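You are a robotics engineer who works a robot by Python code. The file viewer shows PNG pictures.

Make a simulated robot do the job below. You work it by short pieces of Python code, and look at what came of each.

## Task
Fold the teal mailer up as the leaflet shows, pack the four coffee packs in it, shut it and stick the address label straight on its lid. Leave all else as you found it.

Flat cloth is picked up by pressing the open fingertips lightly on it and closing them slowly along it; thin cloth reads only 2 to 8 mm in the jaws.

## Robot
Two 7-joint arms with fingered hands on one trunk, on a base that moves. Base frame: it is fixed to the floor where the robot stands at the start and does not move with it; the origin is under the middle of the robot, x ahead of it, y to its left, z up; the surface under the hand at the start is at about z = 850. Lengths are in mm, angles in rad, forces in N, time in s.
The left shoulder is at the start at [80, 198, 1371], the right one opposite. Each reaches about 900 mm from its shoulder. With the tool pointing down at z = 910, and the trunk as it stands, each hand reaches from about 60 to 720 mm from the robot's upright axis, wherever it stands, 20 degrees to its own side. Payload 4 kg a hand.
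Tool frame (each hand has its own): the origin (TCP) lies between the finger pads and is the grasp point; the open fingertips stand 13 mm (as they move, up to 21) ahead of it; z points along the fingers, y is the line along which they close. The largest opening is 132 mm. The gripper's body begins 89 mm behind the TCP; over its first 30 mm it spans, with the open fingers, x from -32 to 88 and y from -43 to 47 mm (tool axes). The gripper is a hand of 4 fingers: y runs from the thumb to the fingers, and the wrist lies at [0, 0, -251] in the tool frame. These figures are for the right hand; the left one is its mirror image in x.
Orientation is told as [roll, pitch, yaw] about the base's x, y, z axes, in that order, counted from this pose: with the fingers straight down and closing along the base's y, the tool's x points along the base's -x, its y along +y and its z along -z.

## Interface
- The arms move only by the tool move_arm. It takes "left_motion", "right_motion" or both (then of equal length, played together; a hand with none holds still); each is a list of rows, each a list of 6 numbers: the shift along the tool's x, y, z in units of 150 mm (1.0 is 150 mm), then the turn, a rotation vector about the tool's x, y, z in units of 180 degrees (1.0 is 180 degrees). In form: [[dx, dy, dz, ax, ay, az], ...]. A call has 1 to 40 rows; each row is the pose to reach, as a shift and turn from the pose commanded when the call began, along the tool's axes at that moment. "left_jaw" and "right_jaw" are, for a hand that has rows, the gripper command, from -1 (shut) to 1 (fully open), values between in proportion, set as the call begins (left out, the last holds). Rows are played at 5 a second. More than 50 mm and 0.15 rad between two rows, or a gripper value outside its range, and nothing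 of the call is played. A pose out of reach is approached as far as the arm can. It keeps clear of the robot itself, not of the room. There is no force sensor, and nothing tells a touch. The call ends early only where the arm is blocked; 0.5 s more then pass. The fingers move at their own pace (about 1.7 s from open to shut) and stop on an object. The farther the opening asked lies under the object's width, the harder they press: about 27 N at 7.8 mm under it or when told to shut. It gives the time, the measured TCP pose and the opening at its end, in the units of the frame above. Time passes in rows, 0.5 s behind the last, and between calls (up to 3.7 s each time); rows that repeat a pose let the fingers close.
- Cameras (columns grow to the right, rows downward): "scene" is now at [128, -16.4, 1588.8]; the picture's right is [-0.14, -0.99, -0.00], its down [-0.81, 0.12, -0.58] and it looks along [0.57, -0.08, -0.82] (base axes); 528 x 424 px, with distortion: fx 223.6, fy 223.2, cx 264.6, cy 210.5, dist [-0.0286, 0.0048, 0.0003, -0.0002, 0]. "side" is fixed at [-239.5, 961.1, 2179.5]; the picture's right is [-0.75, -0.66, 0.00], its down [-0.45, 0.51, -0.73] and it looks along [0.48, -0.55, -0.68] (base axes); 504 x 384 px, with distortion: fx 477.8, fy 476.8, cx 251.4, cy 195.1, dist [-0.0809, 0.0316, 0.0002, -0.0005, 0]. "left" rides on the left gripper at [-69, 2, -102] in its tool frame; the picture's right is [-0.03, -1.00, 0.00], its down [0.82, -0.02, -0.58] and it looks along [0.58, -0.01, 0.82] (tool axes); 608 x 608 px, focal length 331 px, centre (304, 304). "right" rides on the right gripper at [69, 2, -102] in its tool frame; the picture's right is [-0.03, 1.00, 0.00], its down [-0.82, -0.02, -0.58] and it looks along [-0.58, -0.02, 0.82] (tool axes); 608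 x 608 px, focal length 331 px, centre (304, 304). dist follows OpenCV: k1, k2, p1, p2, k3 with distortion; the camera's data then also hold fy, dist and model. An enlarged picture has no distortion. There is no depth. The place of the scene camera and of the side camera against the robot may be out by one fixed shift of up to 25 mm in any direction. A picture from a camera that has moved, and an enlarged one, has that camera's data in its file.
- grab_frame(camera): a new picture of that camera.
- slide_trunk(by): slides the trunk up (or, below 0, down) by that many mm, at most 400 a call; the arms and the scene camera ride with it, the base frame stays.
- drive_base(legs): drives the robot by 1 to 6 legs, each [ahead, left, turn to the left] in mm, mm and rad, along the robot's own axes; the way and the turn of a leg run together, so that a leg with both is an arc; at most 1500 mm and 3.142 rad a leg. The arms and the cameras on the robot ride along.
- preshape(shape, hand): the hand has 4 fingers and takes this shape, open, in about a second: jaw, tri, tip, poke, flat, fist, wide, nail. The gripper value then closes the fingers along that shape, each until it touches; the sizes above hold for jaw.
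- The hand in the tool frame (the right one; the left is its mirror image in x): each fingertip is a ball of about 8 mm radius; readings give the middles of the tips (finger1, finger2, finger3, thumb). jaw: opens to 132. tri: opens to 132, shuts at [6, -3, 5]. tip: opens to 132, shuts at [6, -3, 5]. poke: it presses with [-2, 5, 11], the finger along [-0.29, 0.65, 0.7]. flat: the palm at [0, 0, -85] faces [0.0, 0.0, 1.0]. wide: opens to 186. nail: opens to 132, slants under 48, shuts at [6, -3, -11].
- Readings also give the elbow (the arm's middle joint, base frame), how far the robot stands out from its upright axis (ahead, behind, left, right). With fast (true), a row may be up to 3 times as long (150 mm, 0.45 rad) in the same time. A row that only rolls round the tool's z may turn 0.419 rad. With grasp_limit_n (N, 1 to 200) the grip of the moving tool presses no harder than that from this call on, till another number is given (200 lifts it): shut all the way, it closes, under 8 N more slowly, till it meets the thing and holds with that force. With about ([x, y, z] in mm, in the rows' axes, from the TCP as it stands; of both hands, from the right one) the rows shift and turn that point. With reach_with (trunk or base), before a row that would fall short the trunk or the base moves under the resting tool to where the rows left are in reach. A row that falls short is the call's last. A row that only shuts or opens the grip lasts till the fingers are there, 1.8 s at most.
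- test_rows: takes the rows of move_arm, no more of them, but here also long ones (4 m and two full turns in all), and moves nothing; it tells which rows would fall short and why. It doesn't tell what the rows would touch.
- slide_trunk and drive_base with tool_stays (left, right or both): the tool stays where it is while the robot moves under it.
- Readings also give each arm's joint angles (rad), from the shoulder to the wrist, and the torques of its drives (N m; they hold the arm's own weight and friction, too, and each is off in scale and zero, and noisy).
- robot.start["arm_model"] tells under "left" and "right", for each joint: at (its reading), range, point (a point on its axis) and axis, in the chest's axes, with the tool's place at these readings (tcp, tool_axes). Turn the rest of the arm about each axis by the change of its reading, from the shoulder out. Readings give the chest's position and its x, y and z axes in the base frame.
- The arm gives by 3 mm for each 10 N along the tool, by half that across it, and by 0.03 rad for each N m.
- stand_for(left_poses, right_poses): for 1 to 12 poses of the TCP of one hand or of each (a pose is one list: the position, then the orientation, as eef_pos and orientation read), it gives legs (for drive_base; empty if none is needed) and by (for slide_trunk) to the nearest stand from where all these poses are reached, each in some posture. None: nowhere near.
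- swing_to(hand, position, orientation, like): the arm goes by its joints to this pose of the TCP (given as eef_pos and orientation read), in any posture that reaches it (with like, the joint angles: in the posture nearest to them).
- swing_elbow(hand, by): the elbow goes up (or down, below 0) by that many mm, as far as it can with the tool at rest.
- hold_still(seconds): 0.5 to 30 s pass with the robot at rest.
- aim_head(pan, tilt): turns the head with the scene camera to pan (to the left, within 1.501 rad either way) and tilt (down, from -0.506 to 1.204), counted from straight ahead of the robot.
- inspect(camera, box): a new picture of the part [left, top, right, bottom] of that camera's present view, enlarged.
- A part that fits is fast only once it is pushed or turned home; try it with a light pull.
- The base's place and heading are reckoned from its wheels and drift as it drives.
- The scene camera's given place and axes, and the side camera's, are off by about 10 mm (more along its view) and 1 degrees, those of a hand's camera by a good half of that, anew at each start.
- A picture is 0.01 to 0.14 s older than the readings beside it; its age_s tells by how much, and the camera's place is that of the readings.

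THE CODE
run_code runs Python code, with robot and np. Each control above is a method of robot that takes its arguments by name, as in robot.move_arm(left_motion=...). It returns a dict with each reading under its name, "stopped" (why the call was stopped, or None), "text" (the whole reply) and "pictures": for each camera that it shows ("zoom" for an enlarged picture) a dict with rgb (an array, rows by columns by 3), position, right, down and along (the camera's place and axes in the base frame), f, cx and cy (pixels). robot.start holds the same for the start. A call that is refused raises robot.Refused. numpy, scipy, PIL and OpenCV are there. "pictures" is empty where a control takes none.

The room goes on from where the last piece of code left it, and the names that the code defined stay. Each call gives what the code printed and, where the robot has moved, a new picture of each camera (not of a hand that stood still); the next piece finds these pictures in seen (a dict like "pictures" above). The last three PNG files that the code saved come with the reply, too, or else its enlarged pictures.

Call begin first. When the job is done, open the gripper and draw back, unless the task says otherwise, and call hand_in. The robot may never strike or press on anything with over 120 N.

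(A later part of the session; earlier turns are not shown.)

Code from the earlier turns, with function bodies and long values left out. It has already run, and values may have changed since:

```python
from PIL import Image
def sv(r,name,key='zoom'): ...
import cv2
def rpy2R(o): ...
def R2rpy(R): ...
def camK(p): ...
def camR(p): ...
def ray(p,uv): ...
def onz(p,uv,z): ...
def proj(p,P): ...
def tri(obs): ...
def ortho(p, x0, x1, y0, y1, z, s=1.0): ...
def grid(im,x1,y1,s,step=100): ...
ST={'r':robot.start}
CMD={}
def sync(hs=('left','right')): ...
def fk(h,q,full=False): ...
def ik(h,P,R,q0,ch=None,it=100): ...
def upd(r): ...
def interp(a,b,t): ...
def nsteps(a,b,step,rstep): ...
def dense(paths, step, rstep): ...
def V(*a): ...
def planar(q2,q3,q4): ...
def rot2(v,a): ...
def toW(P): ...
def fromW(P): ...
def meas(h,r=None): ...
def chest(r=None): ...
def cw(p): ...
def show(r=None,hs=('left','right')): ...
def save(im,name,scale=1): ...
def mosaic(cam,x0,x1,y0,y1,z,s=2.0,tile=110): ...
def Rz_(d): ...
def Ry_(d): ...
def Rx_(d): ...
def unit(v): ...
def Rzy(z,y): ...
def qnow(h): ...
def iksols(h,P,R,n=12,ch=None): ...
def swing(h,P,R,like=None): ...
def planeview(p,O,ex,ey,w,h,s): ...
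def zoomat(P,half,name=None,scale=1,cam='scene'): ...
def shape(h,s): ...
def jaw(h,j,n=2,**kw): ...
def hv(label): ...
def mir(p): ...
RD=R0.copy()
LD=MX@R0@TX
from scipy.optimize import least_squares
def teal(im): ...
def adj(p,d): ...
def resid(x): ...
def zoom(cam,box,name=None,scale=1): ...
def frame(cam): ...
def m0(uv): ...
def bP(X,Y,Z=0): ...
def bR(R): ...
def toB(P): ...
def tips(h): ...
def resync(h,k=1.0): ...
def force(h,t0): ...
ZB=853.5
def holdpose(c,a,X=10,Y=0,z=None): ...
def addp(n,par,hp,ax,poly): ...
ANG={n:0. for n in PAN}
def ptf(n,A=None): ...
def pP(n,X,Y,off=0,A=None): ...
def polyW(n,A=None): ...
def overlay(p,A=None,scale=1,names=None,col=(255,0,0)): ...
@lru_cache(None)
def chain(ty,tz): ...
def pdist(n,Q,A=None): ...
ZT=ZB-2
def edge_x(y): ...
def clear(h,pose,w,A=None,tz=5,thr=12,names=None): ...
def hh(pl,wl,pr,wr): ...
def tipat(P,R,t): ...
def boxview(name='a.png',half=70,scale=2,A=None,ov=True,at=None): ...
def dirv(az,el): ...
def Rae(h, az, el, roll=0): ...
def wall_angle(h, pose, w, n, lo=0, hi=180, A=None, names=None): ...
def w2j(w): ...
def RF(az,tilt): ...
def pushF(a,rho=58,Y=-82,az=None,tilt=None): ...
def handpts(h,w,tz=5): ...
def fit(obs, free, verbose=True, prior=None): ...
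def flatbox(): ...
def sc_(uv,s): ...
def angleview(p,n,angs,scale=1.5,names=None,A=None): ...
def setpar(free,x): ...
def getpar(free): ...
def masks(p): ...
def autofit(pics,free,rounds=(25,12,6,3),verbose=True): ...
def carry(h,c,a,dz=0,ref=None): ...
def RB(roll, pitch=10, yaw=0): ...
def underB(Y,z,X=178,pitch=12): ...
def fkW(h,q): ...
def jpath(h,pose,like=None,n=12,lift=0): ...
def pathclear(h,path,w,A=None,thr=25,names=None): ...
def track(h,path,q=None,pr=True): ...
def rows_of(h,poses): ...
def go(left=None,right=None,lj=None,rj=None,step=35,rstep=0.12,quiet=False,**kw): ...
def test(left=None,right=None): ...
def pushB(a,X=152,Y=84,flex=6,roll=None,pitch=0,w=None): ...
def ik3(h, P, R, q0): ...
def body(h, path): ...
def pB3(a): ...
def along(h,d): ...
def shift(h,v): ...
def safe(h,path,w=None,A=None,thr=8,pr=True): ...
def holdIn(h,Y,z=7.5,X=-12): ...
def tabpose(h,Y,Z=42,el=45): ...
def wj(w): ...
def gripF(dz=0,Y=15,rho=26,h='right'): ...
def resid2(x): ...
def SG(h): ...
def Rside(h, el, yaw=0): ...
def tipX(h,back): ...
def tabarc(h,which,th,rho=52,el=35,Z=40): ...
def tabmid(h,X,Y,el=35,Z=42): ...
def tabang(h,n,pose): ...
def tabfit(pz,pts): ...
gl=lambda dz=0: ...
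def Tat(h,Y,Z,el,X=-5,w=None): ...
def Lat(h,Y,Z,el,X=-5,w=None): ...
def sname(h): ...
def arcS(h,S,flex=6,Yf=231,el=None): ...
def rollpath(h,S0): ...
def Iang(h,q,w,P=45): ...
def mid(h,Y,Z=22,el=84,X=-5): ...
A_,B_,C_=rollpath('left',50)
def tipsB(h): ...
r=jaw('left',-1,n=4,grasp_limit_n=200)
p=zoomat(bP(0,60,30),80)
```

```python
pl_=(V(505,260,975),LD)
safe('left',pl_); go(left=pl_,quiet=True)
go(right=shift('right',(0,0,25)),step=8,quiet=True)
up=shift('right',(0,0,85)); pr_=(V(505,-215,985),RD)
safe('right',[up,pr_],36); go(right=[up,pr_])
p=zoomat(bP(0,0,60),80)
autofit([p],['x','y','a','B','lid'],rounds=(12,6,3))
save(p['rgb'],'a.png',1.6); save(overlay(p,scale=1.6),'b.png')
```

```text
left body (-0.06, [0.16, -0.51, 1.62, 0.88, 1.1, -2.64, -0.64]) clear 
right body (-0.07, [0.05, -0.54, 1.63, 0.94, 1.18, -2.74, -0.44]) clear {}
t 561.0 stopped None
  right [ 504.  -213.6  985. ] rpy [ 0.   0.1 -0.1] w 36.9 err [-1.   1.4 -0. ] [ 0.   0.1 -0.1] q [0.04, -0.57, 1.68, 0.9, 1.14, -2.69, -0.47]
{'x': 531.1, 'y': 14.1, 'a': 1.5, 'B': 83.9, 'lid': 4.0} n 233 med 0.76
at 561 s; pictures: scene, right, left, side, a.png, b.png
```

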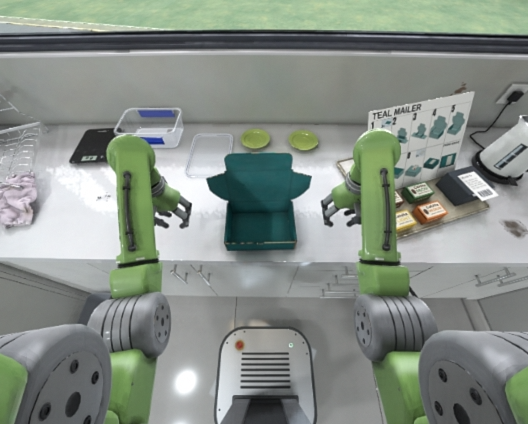

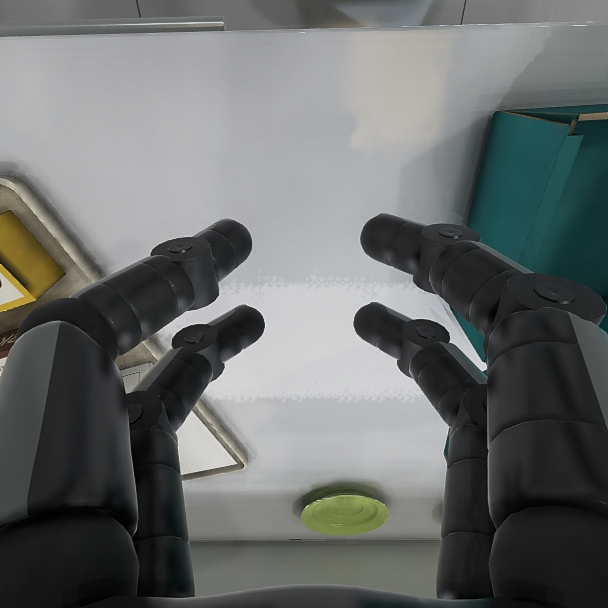

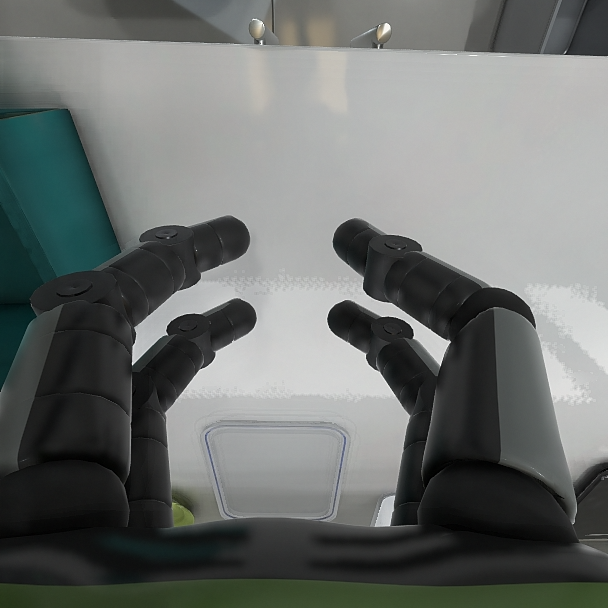

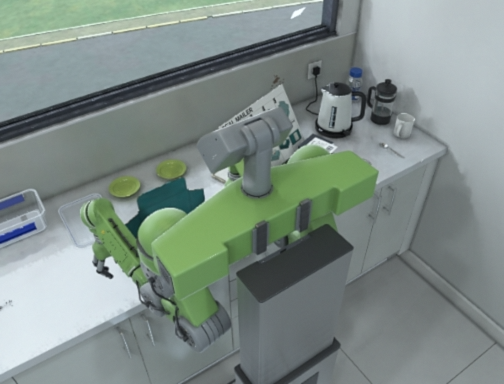

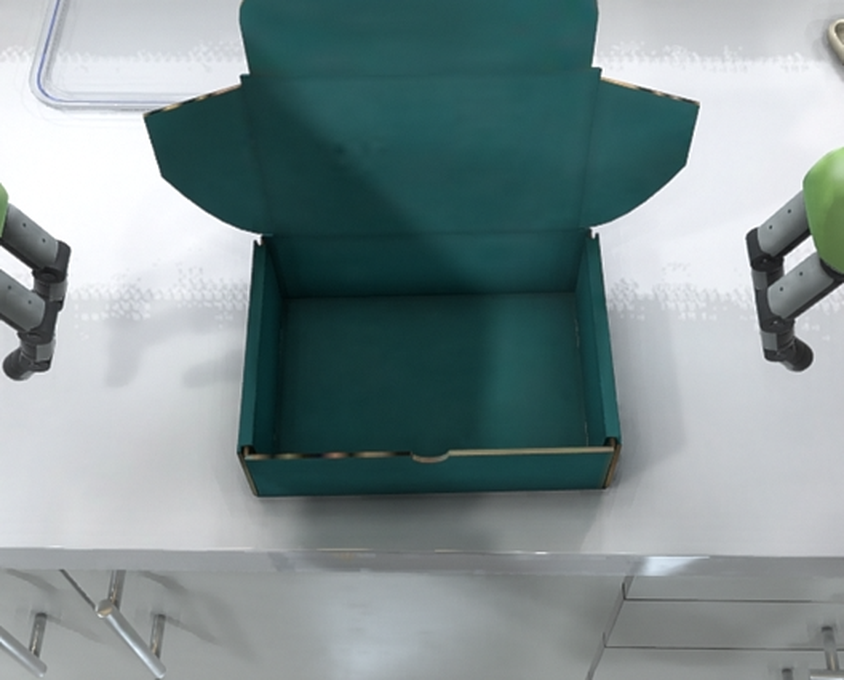

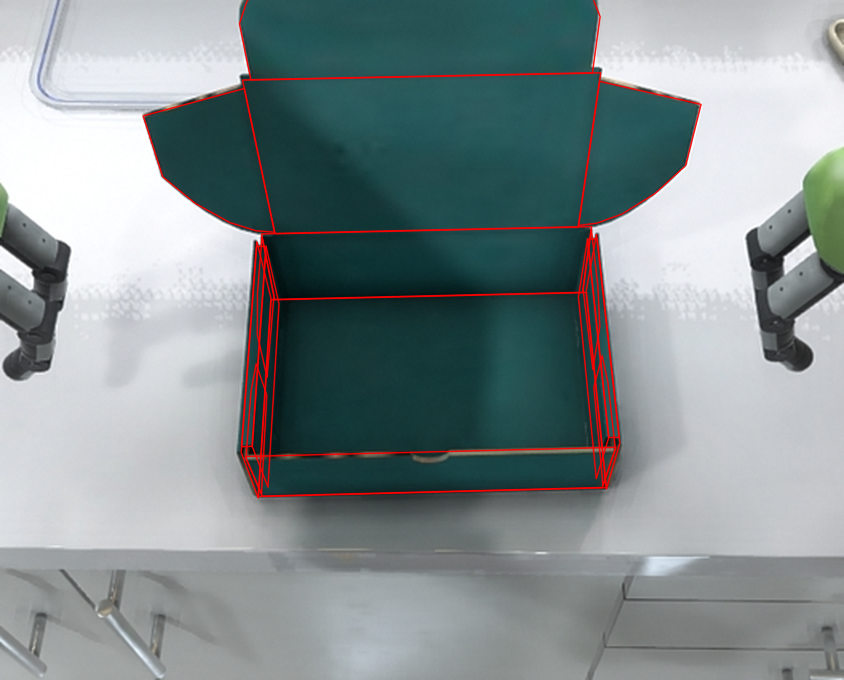

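```python
def enh(im,lo=1,hi=99,box=None):
    g=im.astype(float); m=(g[...,1]>g[...,0]+12)
    a,b=np.percentile(g[...,1][m],[lo,hi])
    return np.clip((g[...,1]-a)/(b-a)*255,0,255).astype(np.uint8)
def panelview(p,n,X0,X1,Y0,Y1,off=1,s=4,A=None):
    xs=np.arange(X1,X0,-1/s); ys=np.arange(Y1,Y0,-1/s); X,Y=np.meshgrid(xs,ys,indexing='ij')
    R,t=ptf(n,A); Q=np.c_[X.ravel(),Y.ravel(),np.full(X.size,-1+off)]@R.T+t
    uv=proj(p,Q).reshape(X.shape+(2,)).astype(np.float32)
    return cv2.remap(p['rgb'],uv[...,0],uv[...,1],cv2.INTER_CUBIC)
ps=[zoomat(bP(70,0,130),62) for k in range(4)]
pa=dict(ps[0]); pa['rgb']=np.mean([q['rgb'] for q in ps],0).astype(np.uint8)
im=panelview(pa,'lid',100,350,-170,170,s=3)
e=np.dstack([enh(im)]*3)
for Y in range(-150,151,10): cv2.line(e,(int((170-Y)*3),0),(int((170-Y)*3),8 if Y%50 else 18),(255,0,0),1)
for X in range(100,351,10): cv2.line(e,(0,int((350-X)*3)),(8 if X%50 else 18,int((350-X)*3)),(255,0,0),1)
save(e,'a.png')
ps=[zoomat(bP(0,0,20),46) for k in range(4)]
pb=dict(ps[0]); pb['rgb']=np.mean([q['rgb'] for q in ps],0).astype(np.uint8)
save(enh(pb['rgb']),'b.png',2)
```

```text
at 561 s; pictures: a.png, b.png
```

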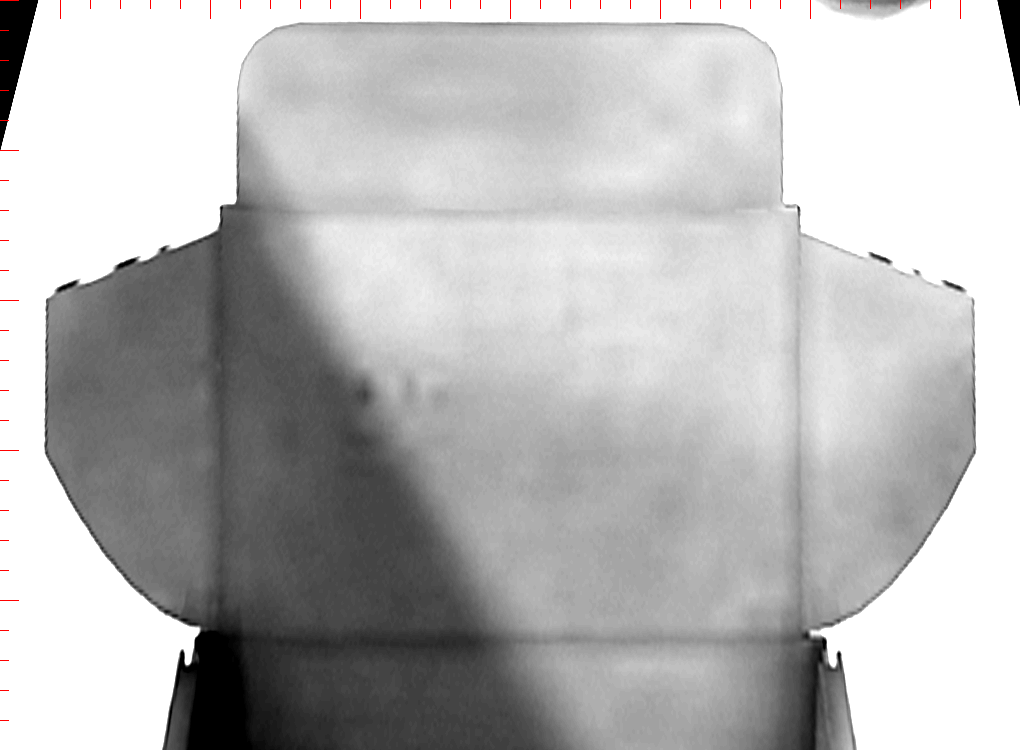

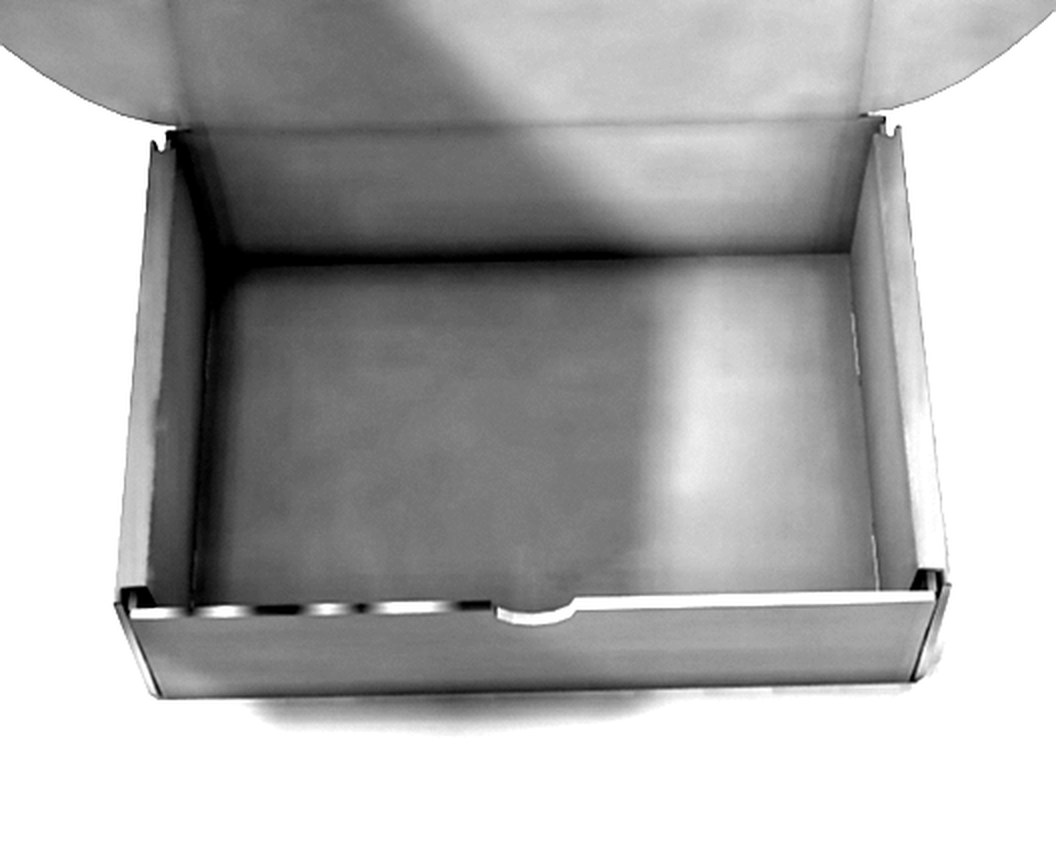

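```python
for uv in ((205,265),(850,253),(880,595),(192,605)):
    print(np.round(toB(onz(pb,(np.array(uv)+0.5)/2-0.5,ZB)),1))
import inspect as _i
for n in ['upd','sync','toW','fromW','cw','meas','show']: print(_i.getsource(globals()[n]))
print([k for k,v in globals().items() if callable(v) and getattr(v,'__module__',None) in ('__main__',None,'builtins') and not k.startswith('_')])
print(chest()); print(ST['r']['text'])
```

```text
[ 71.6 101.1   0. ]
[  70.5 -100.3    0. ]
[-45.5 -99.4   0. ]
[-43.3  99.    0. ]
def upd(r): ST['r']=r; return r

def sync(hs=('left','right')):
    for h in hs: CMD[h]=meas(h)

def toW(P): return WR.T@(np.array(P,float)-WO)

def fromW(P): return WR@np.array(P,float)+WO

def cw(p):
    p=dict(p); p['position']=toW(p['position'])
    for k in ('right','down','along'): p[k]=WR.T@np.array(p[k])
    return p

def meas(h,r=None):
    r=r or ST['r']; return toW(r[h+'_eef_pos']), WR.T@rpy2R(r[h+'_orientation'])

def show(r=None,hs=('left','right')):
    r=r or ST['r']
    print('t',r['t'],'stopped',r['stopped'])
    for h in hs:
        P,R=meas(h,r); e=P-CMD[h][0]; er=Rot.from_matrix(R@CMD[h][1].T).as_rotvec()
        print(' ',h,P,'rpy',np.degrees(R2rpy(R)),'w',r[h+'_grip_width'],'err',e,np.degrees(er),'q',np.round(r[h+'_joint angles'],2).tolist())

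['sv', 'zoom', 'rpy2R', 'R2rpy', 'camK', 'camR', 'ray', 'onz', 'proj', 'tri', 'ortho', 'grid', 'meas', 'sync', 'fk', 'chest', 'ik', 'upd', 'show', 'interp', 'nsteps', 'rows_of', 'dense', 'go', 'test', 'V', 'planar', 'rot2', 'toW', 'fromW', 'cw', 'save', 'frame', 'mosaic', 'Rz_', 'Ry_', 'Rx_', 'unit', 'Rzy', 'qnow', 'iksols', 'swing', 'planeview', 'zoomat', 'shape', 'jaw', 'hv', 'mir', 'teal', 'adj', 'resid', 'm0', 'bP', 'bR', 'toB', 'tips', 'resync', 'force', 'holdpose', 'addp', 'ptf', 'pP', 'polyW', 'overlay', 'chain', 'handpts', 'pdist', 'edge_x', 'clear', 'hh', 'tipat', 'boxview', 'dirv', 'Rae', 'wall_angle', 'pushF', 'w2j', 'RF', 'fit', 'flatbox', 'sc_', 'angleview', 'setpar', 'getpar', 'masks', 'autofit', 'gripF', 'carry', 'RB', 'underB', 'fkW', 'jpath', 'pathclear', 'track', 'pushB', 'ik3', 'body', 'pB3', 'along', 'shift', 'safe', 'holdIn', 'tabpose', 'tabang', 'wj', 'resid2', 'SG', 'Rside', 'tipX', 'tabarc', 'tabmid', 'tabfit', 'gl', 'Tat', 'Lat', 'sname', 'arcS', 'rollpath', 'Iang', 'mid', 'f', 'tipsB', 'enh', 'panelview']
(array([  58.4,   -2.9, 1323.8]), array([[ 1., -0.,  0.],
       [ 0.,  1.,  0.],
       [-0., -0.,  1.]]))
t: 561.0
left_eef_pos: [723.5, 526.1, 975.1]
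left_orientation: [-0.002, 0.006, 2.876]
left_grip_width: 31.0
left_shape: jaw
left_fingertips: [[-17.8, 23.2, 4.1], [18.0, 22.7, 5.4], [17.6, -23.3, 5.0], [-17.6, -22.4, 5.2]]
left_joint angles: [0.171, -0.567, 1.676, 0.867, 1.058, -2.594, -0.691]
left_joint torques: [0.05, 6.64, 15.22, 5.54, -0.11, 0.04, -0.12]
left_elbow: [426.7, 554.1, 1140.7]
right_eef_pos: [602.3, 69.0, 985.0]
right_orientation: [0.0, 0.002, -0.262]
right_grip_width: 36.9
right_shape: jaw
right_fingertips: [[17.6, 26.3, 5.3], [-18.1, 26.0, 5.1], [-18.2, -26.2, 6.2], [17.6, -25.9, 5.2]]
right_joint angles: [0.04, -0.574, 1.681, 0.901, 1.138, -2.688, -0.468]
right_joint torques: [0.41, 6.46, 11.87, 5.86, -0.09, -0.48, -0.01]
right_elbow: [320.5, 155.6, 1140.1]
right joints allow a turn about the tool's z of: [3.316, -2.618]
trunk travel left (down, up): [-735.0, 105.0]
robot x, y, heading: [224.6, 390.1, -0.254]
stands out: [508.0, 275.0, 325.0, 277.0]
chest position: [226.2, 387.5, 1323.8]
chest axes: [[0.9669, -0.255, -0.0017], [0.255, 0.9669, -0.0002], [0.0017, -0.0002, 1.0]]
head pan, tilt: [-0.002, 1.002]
at 561 s; pictures: none, as the robot has not moved
```

```python
r=upd(robot.drive_base(legs=[[20,-200,0]],tool_stays='both')); show(r); print(chest()[0]); 
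r=upd(robot.aim_head(pan=-0.5,tilt=0.9))
p=frame('scene'); save(p['rgb'],'a.png',2)
```

```text
t 565.8 stopped None
  left [500.9 252.2 975.6] rpy [  0.    0.3 179.9] w 31.0 err [-4.1 -7.8  0.6] [-0.  -0.3 -0.1] q [0.65, -0.18, 1.43, 0.74, 1.07, -2.6, -1.16]
  right [ 501.8 -219.2  986.5] rpy [-0.   0.1  0.1] w 36.9 err [-3.2 -4.2  1.5] [-0.   0.1  0.1] q [-0.5, -0.44, 1.67, 0.75, 1.07, -2.61, -0.0]
[  77.3 -209.5 1325.6]
at 567 s; pictures: scene, right, left, side, a.png
```

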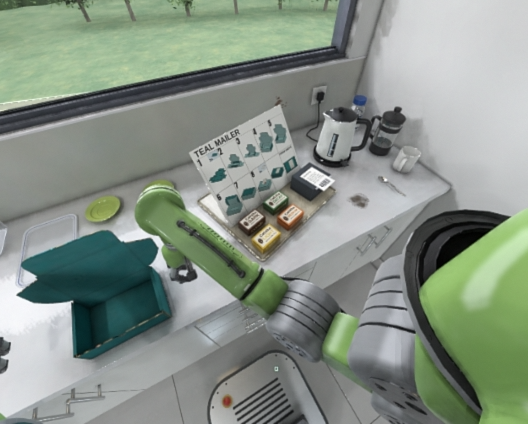

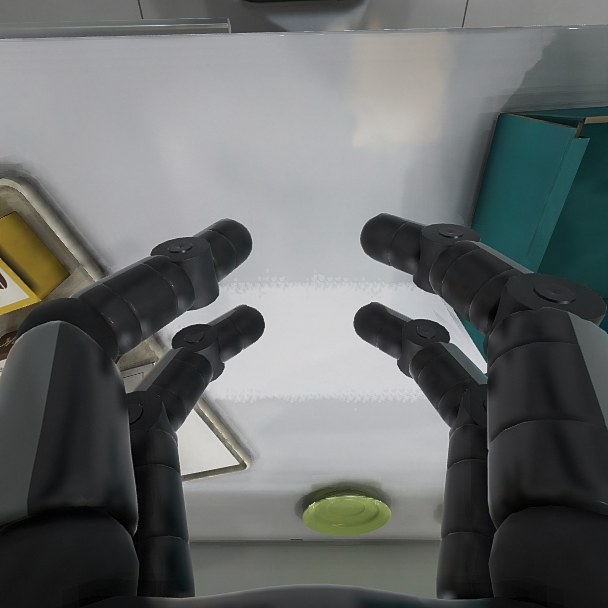

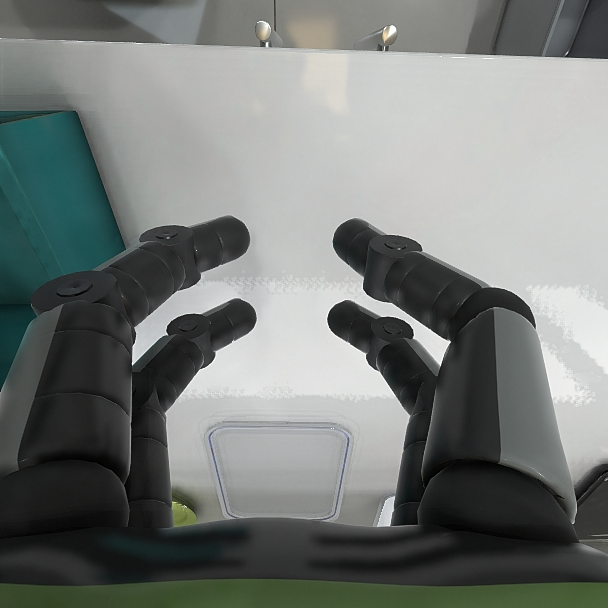

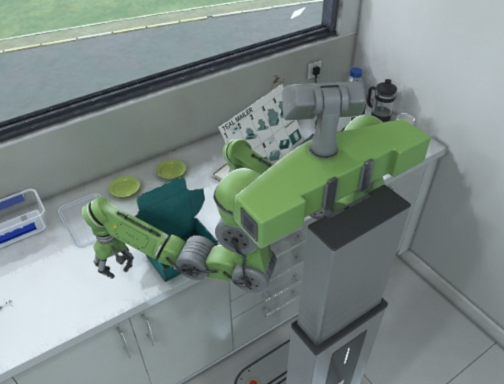

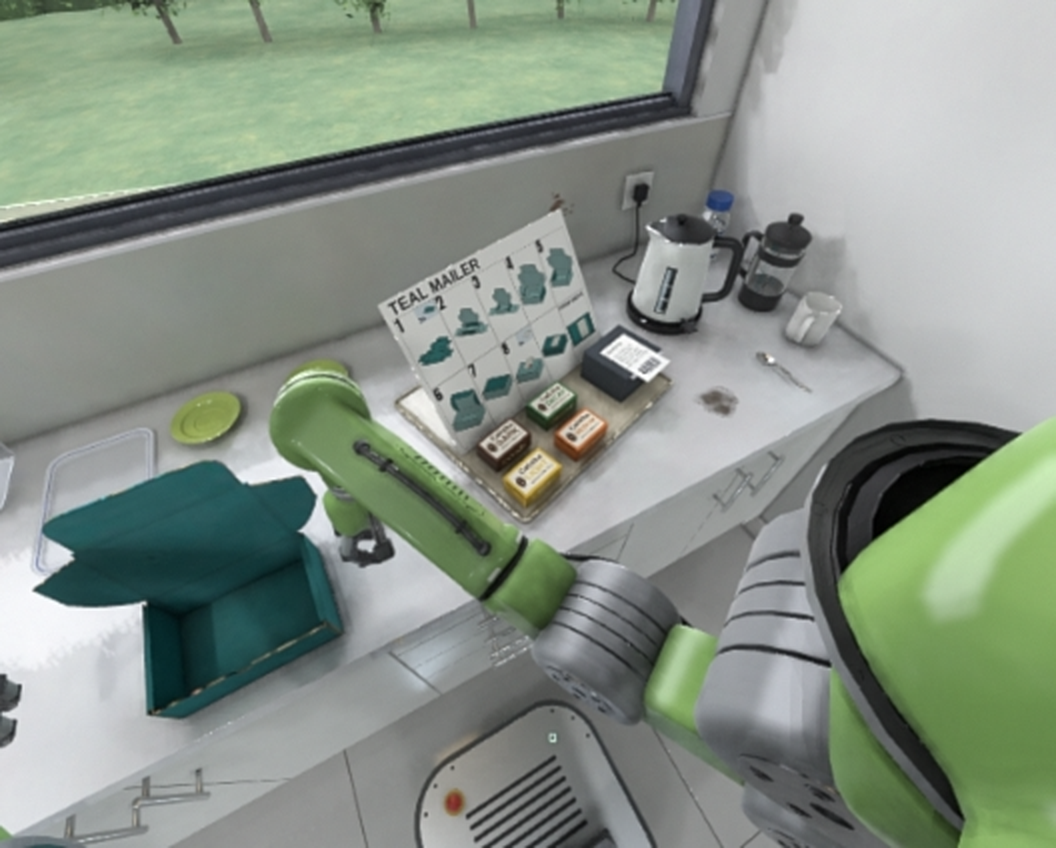

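```python
sync()
z1=zoom('scene',[212,165,272,213],'a.png',2)
z2=zoom('scene',[250,145,304,188],'b.png',2)
zp=zoom('scene',[228,184,318,256],'c.png',2)
```

```text
at 567 s; pictures: a.png, b.png, c.png
```

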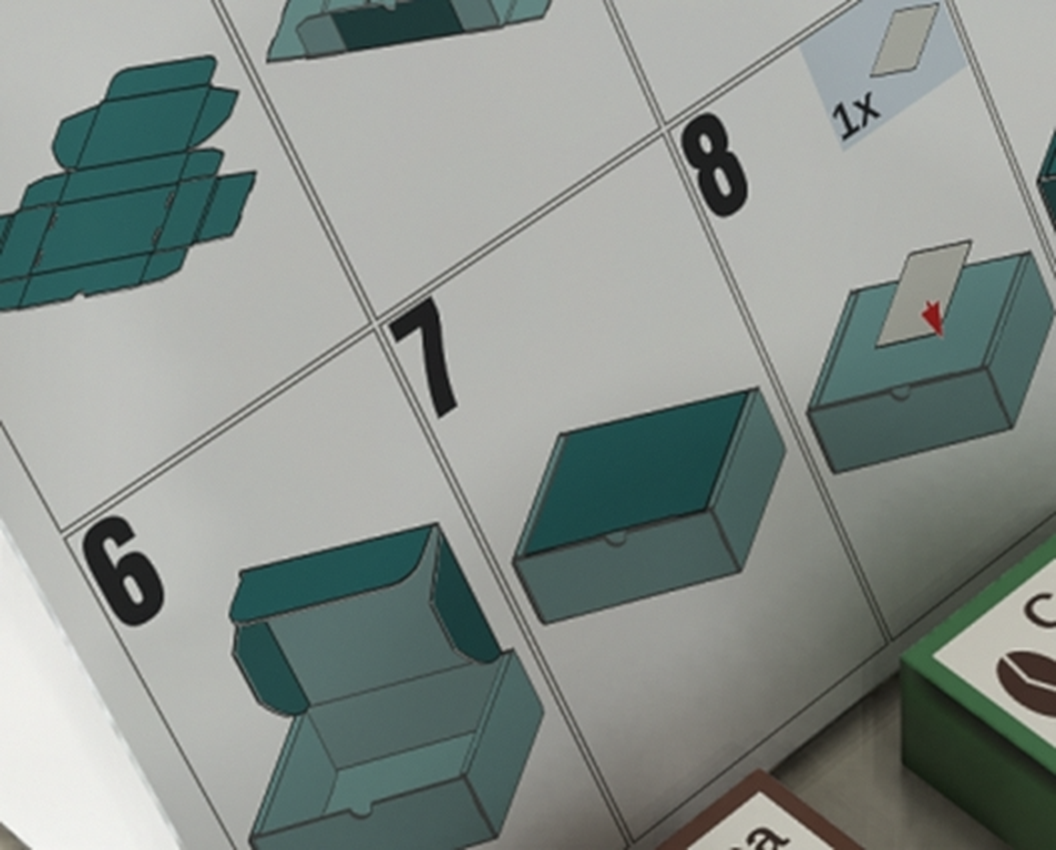

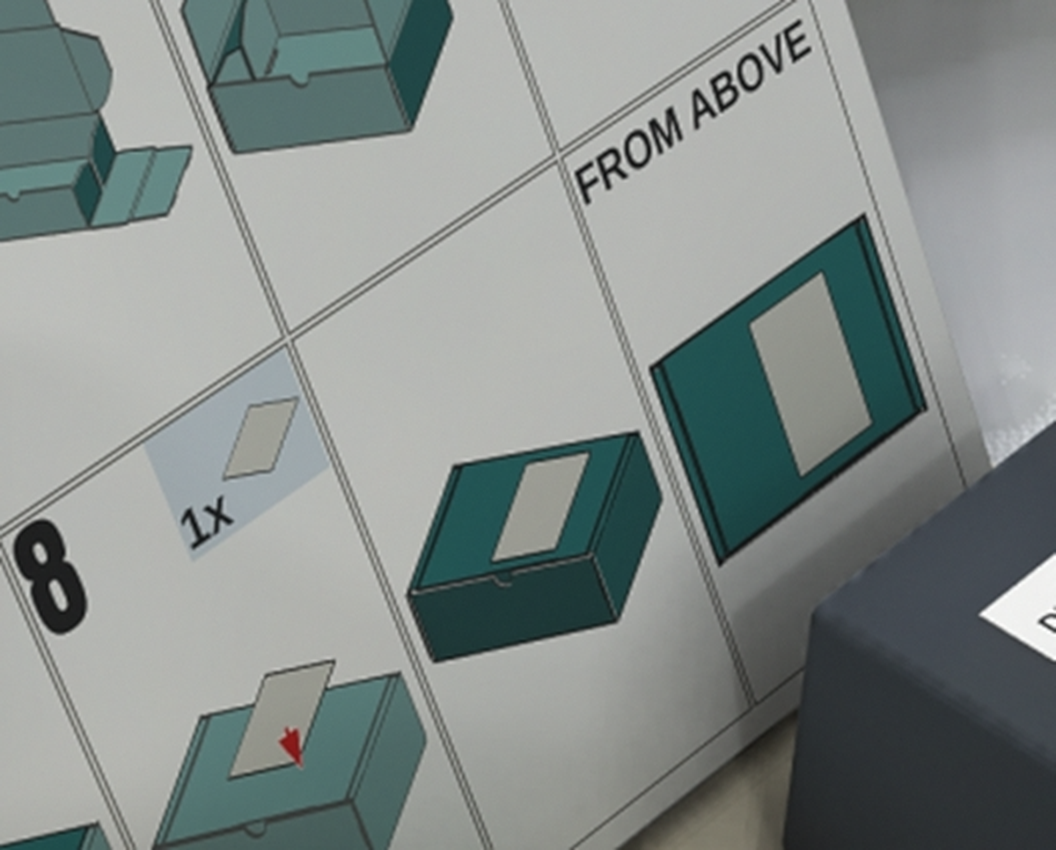

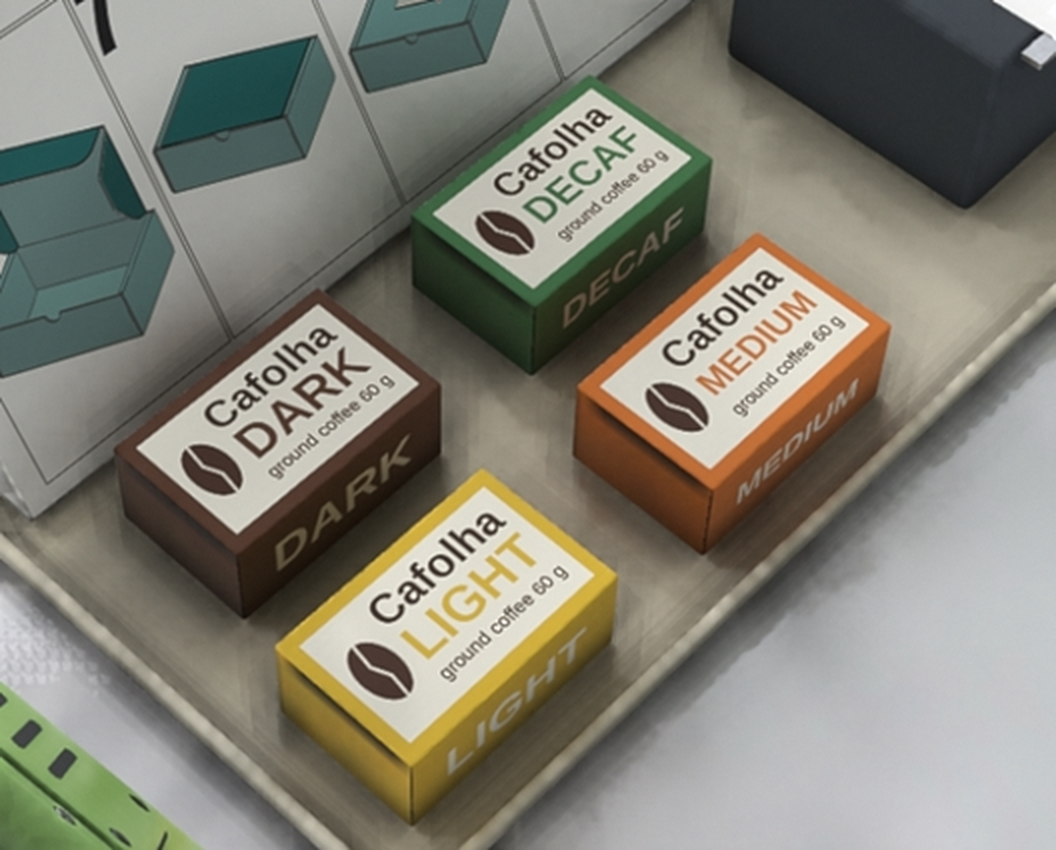

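```python
Hm=cv2.getPerspectiveTransform(np.float32([(651,368),(865,213),(927,408),(721,566)]),np.float32([(72,108.5),(72,-108.5),(-72,-108.5),(-72,108.5)]))
L=cv2.perspectiveTransform(np.float32([[(749,325),(823,271),(873,422),(803,478)]]),Hm)[0]; print(np.round(L,1),L.mean(0))
obsP={'LIGHT':[(276,645),(483,467),(618,574),(413,765),(280,705),(414,826),(612,637)],
'MEDIUM':[(576,386),(757,231),(891,326),(712,487),(573,455),(704,554),(880,392)],
'DARK':[(114,449),(321,288),(441,384),(240,552),(124,513),(246,619),(441,452)],
'DECAF':[(412,211),(592,75),(713,159),(534,305),(413,282),(531,375),(704,228)]}
CS=np.array([(1,1,1),(1,-1,1),(-1,-1,1),(-1,1,1),(1,1,0),(-1,1,0),(-1,-1,0)],float)
def packpts(q,dim,z0,C=CS): return (C*[dim[0]/2,dim[1]/2,dim[2]])@Rz_(q[2]).T+V(q[0],q[1],z0)
Z0=ZT+3
def resP(x):
    o=[]
    for i,k in enumerate(obsP): o.append((proj(zp,packpts(x[3+3*i:6+3*i],x[:3],Z0))-((np.array(obsP[k])+0.5)/2-0.5)).ravel())
    return np.concatenate(o)
x0=[55,80,40]
for k in obsP: x0+=list(onz(zp,np.mean(obsP[k][:4],0)/2,Z0+40)[:2])+[17]
s=least_squares(resP,x0); print(np.round(s.x[:3],1),np.round(s.x[3:].reshape(4,3),1),np.abs(s.fun).max())
PD=s.x[:3].copy(); PK={k:s.x[3+3*i:6+3*i].copy() for i,k in enumerate(obsP)}
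zl=zoom('scene',[284,156,342,203],'a.png',2)
```

```text
[[ 55.9  18.8]
 [ 56.  -57.1]
 [-55.5 -57.8]
 [-57.1  16.9]] [ -0.2 -19.8]
[55.1 87.  36.3] [[ 552.  -453.4   17.5]
 [ 590.6 -577.    17.4]
 [ 637.6 -441.    17.5]
 [ 676.9 -564.9   16.9]] 1.821738622612429
at 567 s; pictures: a.png
```

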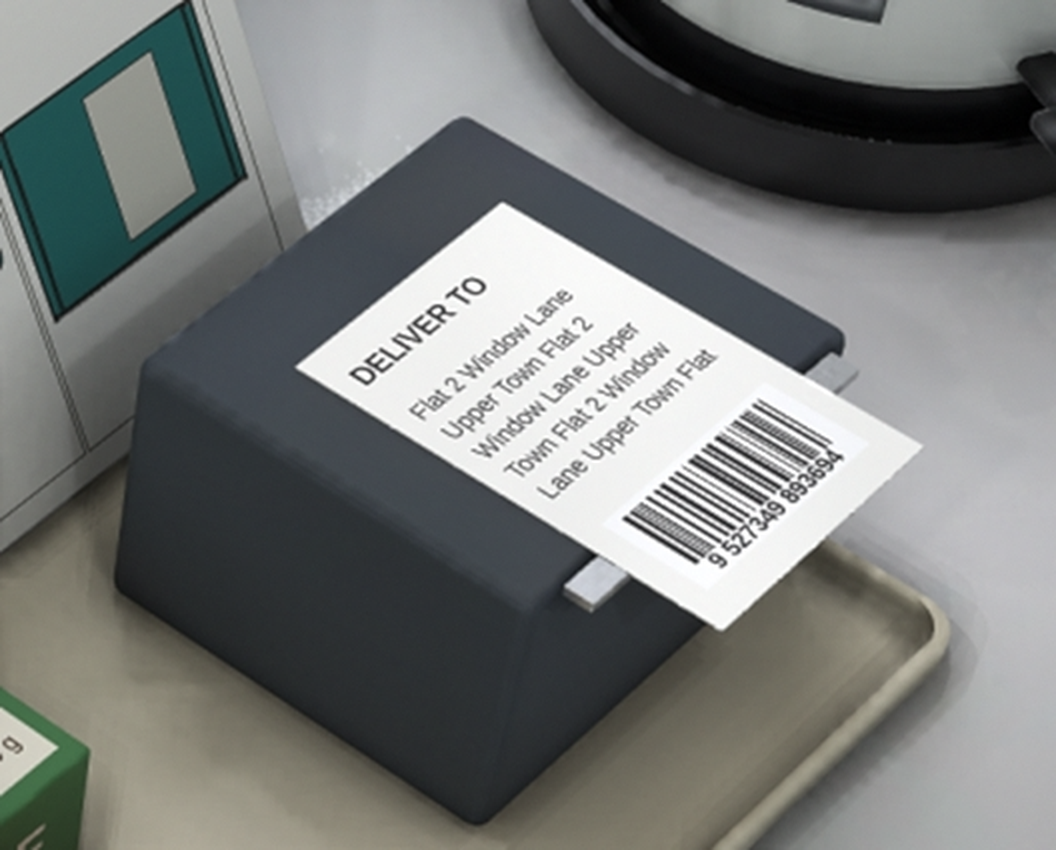

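```python
for w in (0,20,36,55,62,87,95,132):
    c=chain(round(w/2+8 if w>0 else 5,0),5); H=handpts('right',w)
    env=[]
    for z in (5,-5,-15,-25,-35,-45,-60,-80):
        m=np.abs(H[:,2]-z)<H[:,3]; env.append(round(float((H[m,1]+np.sqrt(H[m,3]**2-(H[m,2]-z)**2)).max()),0))
    print(w,np.round(c,0).tolist(),env)
```

```text
@lru_cache(None)
0 [[30.0, -91.0], [38.0, -40.0], [22.0, -7.0], [5.0, 5.0]] [19.0, 31.0, 37.0, 42.0, 48.0, 48.0, 46.0, 44.0]
20 [[30.0, -91.0], [47.0, -42.0], [34.0, -8.0], [18.0, 5.0]] [32.0, 43.0, 48.0, 52.0, 56.0, 58.0, 53.0, 46.0]
36 [[30.0, -91.0], [51.0, -44.0], [42.0, -9.0], [26.0, 5.0]] [39.0, 50.0, 53.0, 57.0, 60.0, 63.0, 57.0, 48.0]
55 [[30.0, -91.0], [56.0, -46.0], [50.0, -11.0], [36.0, 5.0]] [47.0, 58.0, 61.0, 63.0, 65.0, 68.0, 61.0, 50.0]
62 [[30.0, -91.0], [57.0, -47.0], [52.0, -11.0], [39.0, 5.0]] [50.0, 60.0, 63.0, 64.0, 66.0, 69.0, 63.0, 50.0]
87 [[30.0, -91.0], [61.0, -50.0], [62.0, -14.0], [52.0, 5.0]] [61.0, 67.0, 71.0, 72.0, 72.0, 72.0, 68.0, 53.0]
95 [[30.0, -91.0], [62.0, -50.0], [64.0, -14.0], [56.0, 5.0]] [65.0, 70.0, 74.0, 74.0, 73.0, 73.0, 68.0, 54.0]
132 [[30.0, -91.0], [62.0, -50.0], [73.0, -16.0], [74.0, 5.0]] [82.0, 82.0, 83.0, 81.0, 78.0, 75.0, 69.0, 54.0]
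at 567 s; pictures: none, as the robot has not moved
```

```python
for uv in ((35,515),(690,0)): print('leaflet foot',np.round(onz(zp,np.array(uv)/2,Z0),1))
CUBE=np.array([(a,b,c) for c in (0,1) for a,b in ((1,1),(1,-1),(-1,-1),(-1,1))],float)
EDG=[(0,1),(1,2),(2,3),(3,0),(4,5),(5,6),(6,7),(7,4),(0,4),(1,5),(2,6),(3,7)]
def drawcube(im,p,Q,scale=1,col=(0,255,255)):
    if ((Q-p['position'])@np.array(p['along'])).min()<15: return im
    uv=(proj(p,Q)+0.5)*scale-0.5
    for a,b in EDG: cv2.line(im,tuple(np.round(uv[a]*16).astype(int).tolist()),tuple(np.round(uv[b]*16).astype(int).tolist()),col,1,cv2.LINE_AA,4)
    return im
def big(p,scale): return np.array(Image.fromarray(p['rgb']).resize((int(p['rgb'].shape[1]*scale),int(p['rgb'].shape[0]*scale)),Image.LANCZOS))
def packview(p,scale=1.5,ks=None):
    im=big(p,scale)
    for k in ks or PK: drawcube(im,p,packpts(PK[k],PD,Z0,CUBE),scale)
    return im
def gripY(c,a,z,el=75): return tipat(V(c[0],c[1],z),Rae('right',a,el),(0,0,5))
k='DARK'; g=gripY(PK[k],PK[k][2],Z0+PD[2]-13)
pre=(g[0]+V(0,0,95)-20*dirv(17,0),g[1])
safe('right',[(V(560,-330,985),Rae('right',8,82)),pre,g])
go(right=[(V(560,-330,985),Rae('right',8,82)),pre],rj=w2j(106))
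p=frame('right'); save(packview(p),'a.png')
```

```text
leaflet foot [ 663.7 -366.1  854.5]
leaflet foot [ 758.8 -668.5  854.5]
right body (-0.21, [0.05, -0.4, 1.48, 0.95, 0.9, -2.28, -1.01]) clear 
t 569.2 stopped None
  right [ 615.3 -447.6  980.6] rpy [ -0.1 -15.2  17.4] w 104.7 err [-1.9 -0.3  3. ] [-0.1 -0.2 -0.1] q [0.16, -0.26, 1.24, 1.12, 1.0, -2.36, -1.09]
at 569 s; pictures: scene, right, side, a.png
```

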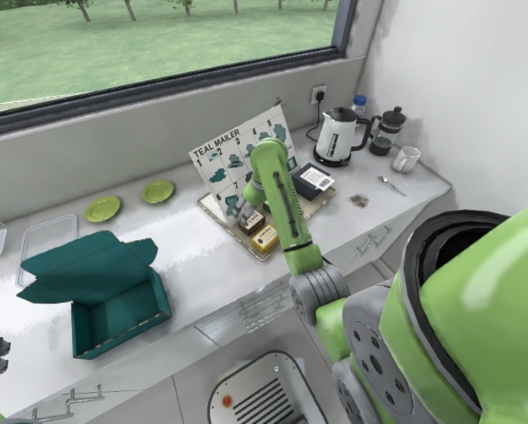

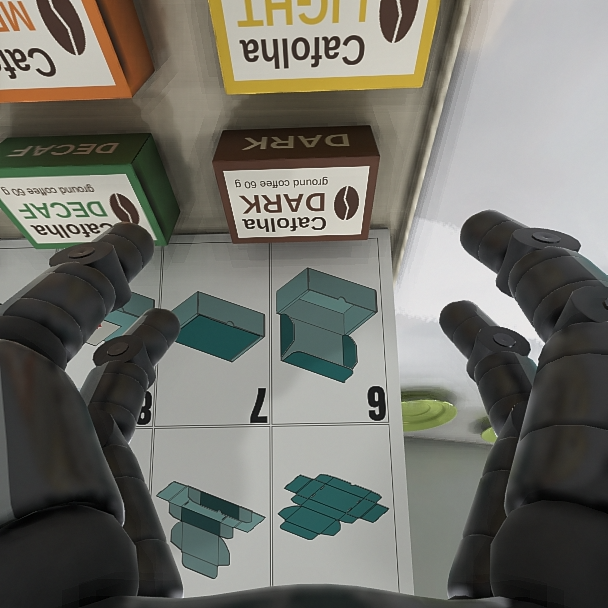

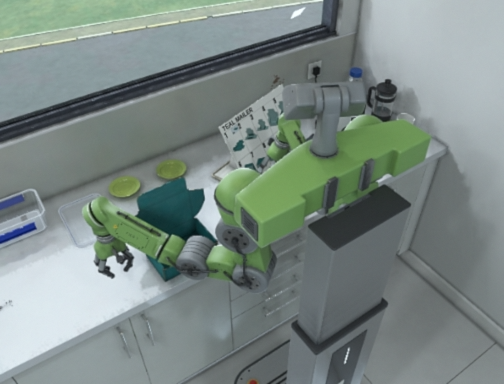

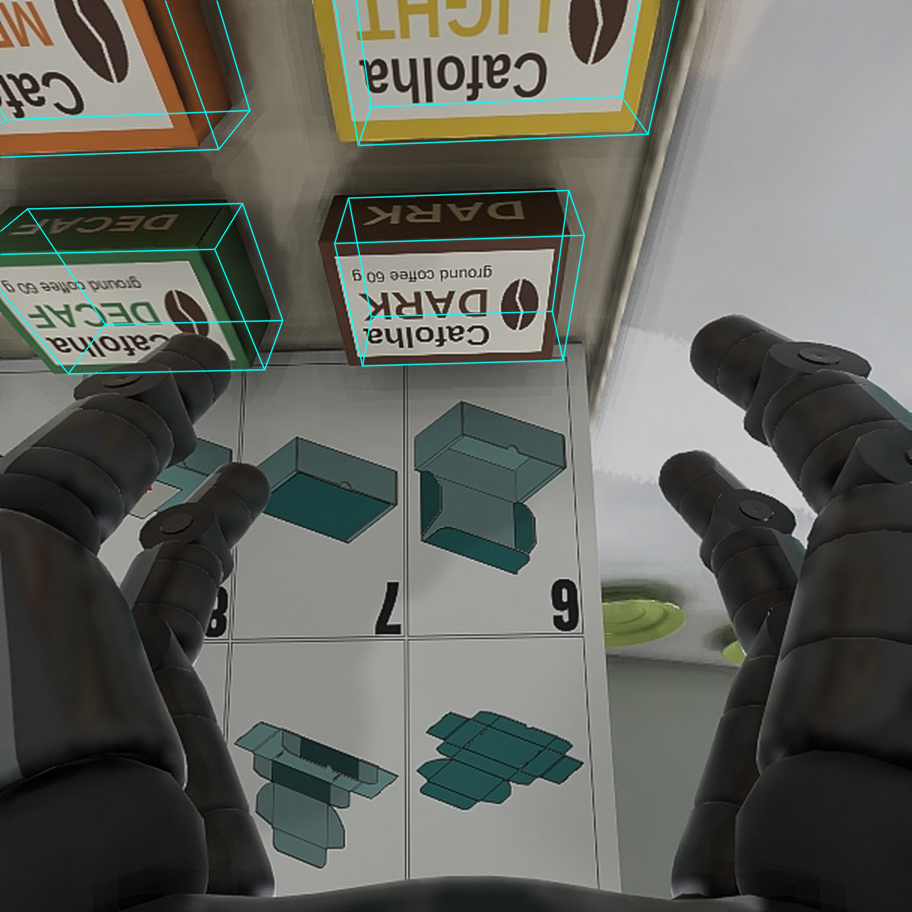

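```python
ob=[('DARK',(-1,-1,1),(213,162)),('DARK',(-1,1,1),(380,156)),('DARK',(1,1,1),(367,240)),('DARK',(1,-1,1),(231,243)),('DARK',(-1,-1,0),(223,131)),('DARK',(-1,1,0),(370,125)),
('LIGHT',(1,-1,1),(226,95)),('LIGHT',(1,1,1),(421,90)),('MEDIUM',(1,1,1),(133,98)),('MEDIUM',(1,1,0),(154,71)),('DECAF',(-1,1,1),(130,165)),('DECAF',(-1,1,0),(151,133)),('DECAF',(1,1,1),(166,246)),('DECAF',(1,1,0),(179,213))]
def rs(x):
    return np.concatenate([proj(p,packpts(PK[k]+V(x[0],x[1],x[3]),PD,Z0+x[2],np.array([c],float)))-uv for k,c,uv in ob])
s=least_squares(rs,[0,0,0,0]); print(s.x,np.round(s.fun,1))
for k in PK: PK[k]=PK[k]+V(s.x[0],s.x[1],s.x[3])
Z0+=s.x[2]
k='DARK'; g=gripY(PK[k],PK[k][2],Z0+PD[2]-13)
go(right=(g[0]+V(0,0,35)-8*dirv(17,0),g[1]),step=20)
e=meas('right')[0]-CMD['right'][0]
go(right=(g[0]-e*0.6,g[1]),step=10); print(meas('right')[0]-g[0])
p=frame('right'); save(packview(p),'a.png')
```

```text
[ 0.5 -5.4  1.3 -0. ] [-1.4 -0.8 -0.5 -0.2  0.1 -0.1  1.5  0.6 -0.7 -0.2  0.2  0.7 -0.2  0.1 -0.2 -2.4 -1.2 -0.1  0.5  0.9  1.1  0.2  0.1  1.5  0.8  0.3  0.8  0.2]
t 570.4 stopped None
  right [ 630.1 -449.8  919.2] rpy [ -0.1 -15.   17.4] w 104.7 err [ 0.9 -0.7  0.3] [-0. -0. -0.] q [0.16, -0.19, 1.05, 1.12, 0.86, -2.15, -1.25]
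t 571.7 stopped None
  right [ 634.5 -447.7  884.3] rpy [ -0.2 -15.   17.4] w 104.7 err [-1.8 -1.4  0.5] [-0.2 -0.  -0.1] q [0.15, -0.16, 0.95, 1.1, 0.79, -2.03, -1.32]
[-2.3 -0.9  0.4]
at 572 s; pictures: scene, right, side, a.png
```

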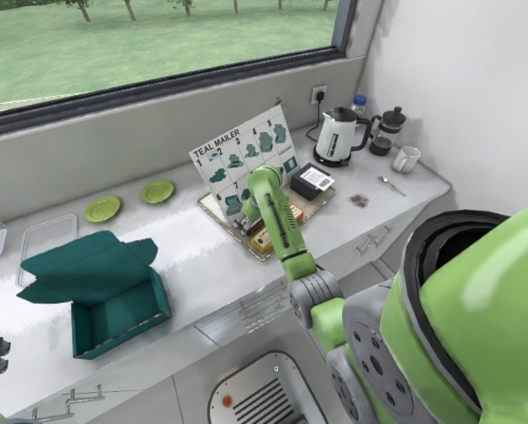

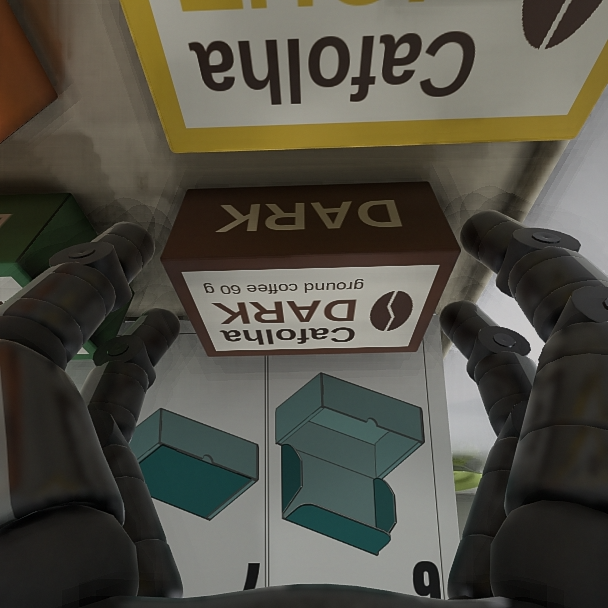

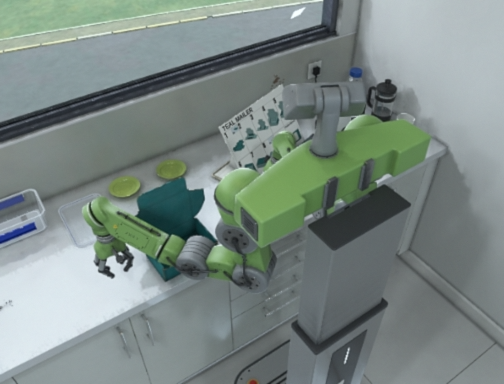

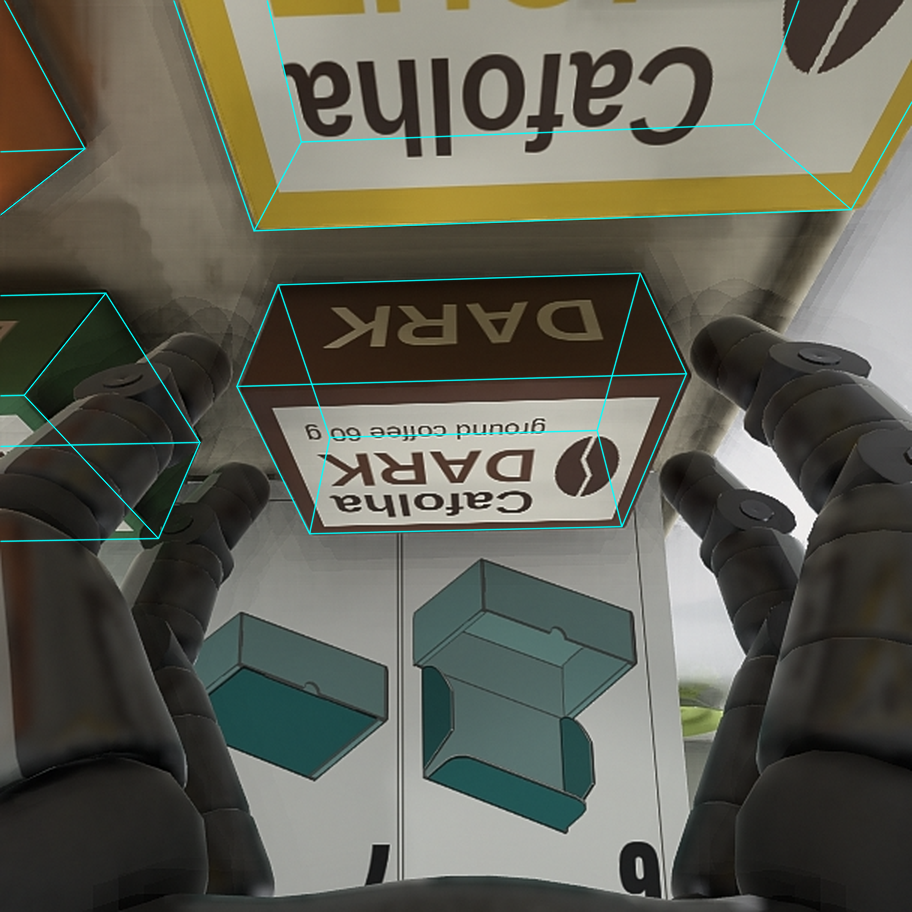

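```python
r=jaw('right',-1,n=5,grasp_limit_n=10); show(r,['right']); print(r['right_fingertips'])
P,R=meas('right'); c=V(PK[k][0],PK[k][1],Z0)
HELD={'t':R.T@(c-P),'R':R.T@Rz_(PK[k][2])}; HELD['t'][1]=np.mean(np.array(r['right_fingertips'])[:,1]); print(HELD)
def place(c,Rp): 
    R=Rp@HELD['R'].T; return (np.array(c)-R@HELD['t'],R)
go(right=shift('right',V(0,0,20)),step=7,quiet=True)
p1=place(c+V(-25,-5,85),Rz_(17.5)); p2=place(V(545,-260,ZB+95),Rz_(8)); p3=place(bP(-5,0,95),bR(np.eye(3)))
safe('right',[p1,p2,p3],87)
go(right=[p1,p2,p3],step=30)
upd(robot.aim_head(pan=0.3,tilt=1.0))
p=frame('right'); save(overlay(p,scale=1.5),'a.png')
```

```text
t 573.8 stopped None
  right [ 634.4 -447.6  884.6] rpy [ -0.2 -15.   17.4] w 81.8 err [-2.  -1.2  0.8] [-0.2 -0.1 -0.1] q [0.15, -0.16, 0.95, 1.1, 0.79, -2.02, -1.32]
[[17.8, 49.3, 4.6], [-18.0, 48.7, 4.3], [-18.7, -49.2, 4.6], [18.1, -49.2, 4.9]]
{'t': array([ 3.7, -0.1, 28.8]), 'R': array([[-1. ,  0. , -0.3],
       [ 0. ,  1. , -0. ],
       [ 0.3, -0. , -1. ]])}
right body (-0.32, [0.07, -0.28, 1.11, 1.32, 1.03, -2.44, -0.93]) clear {}
t 579.3 stopped None
  right [520.3  13.5 974.1] rpy [ -0.5 -14.8   1.5] w 81.7 err [-1.8 -0.5 -3.2] [-0.3  0.2 -0.1] q [-0.95, 0.24, 1.1, 0.54, 0.52, -2.14, 0.04]
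at 581 s; pictures: scene, right, side, a.png
```

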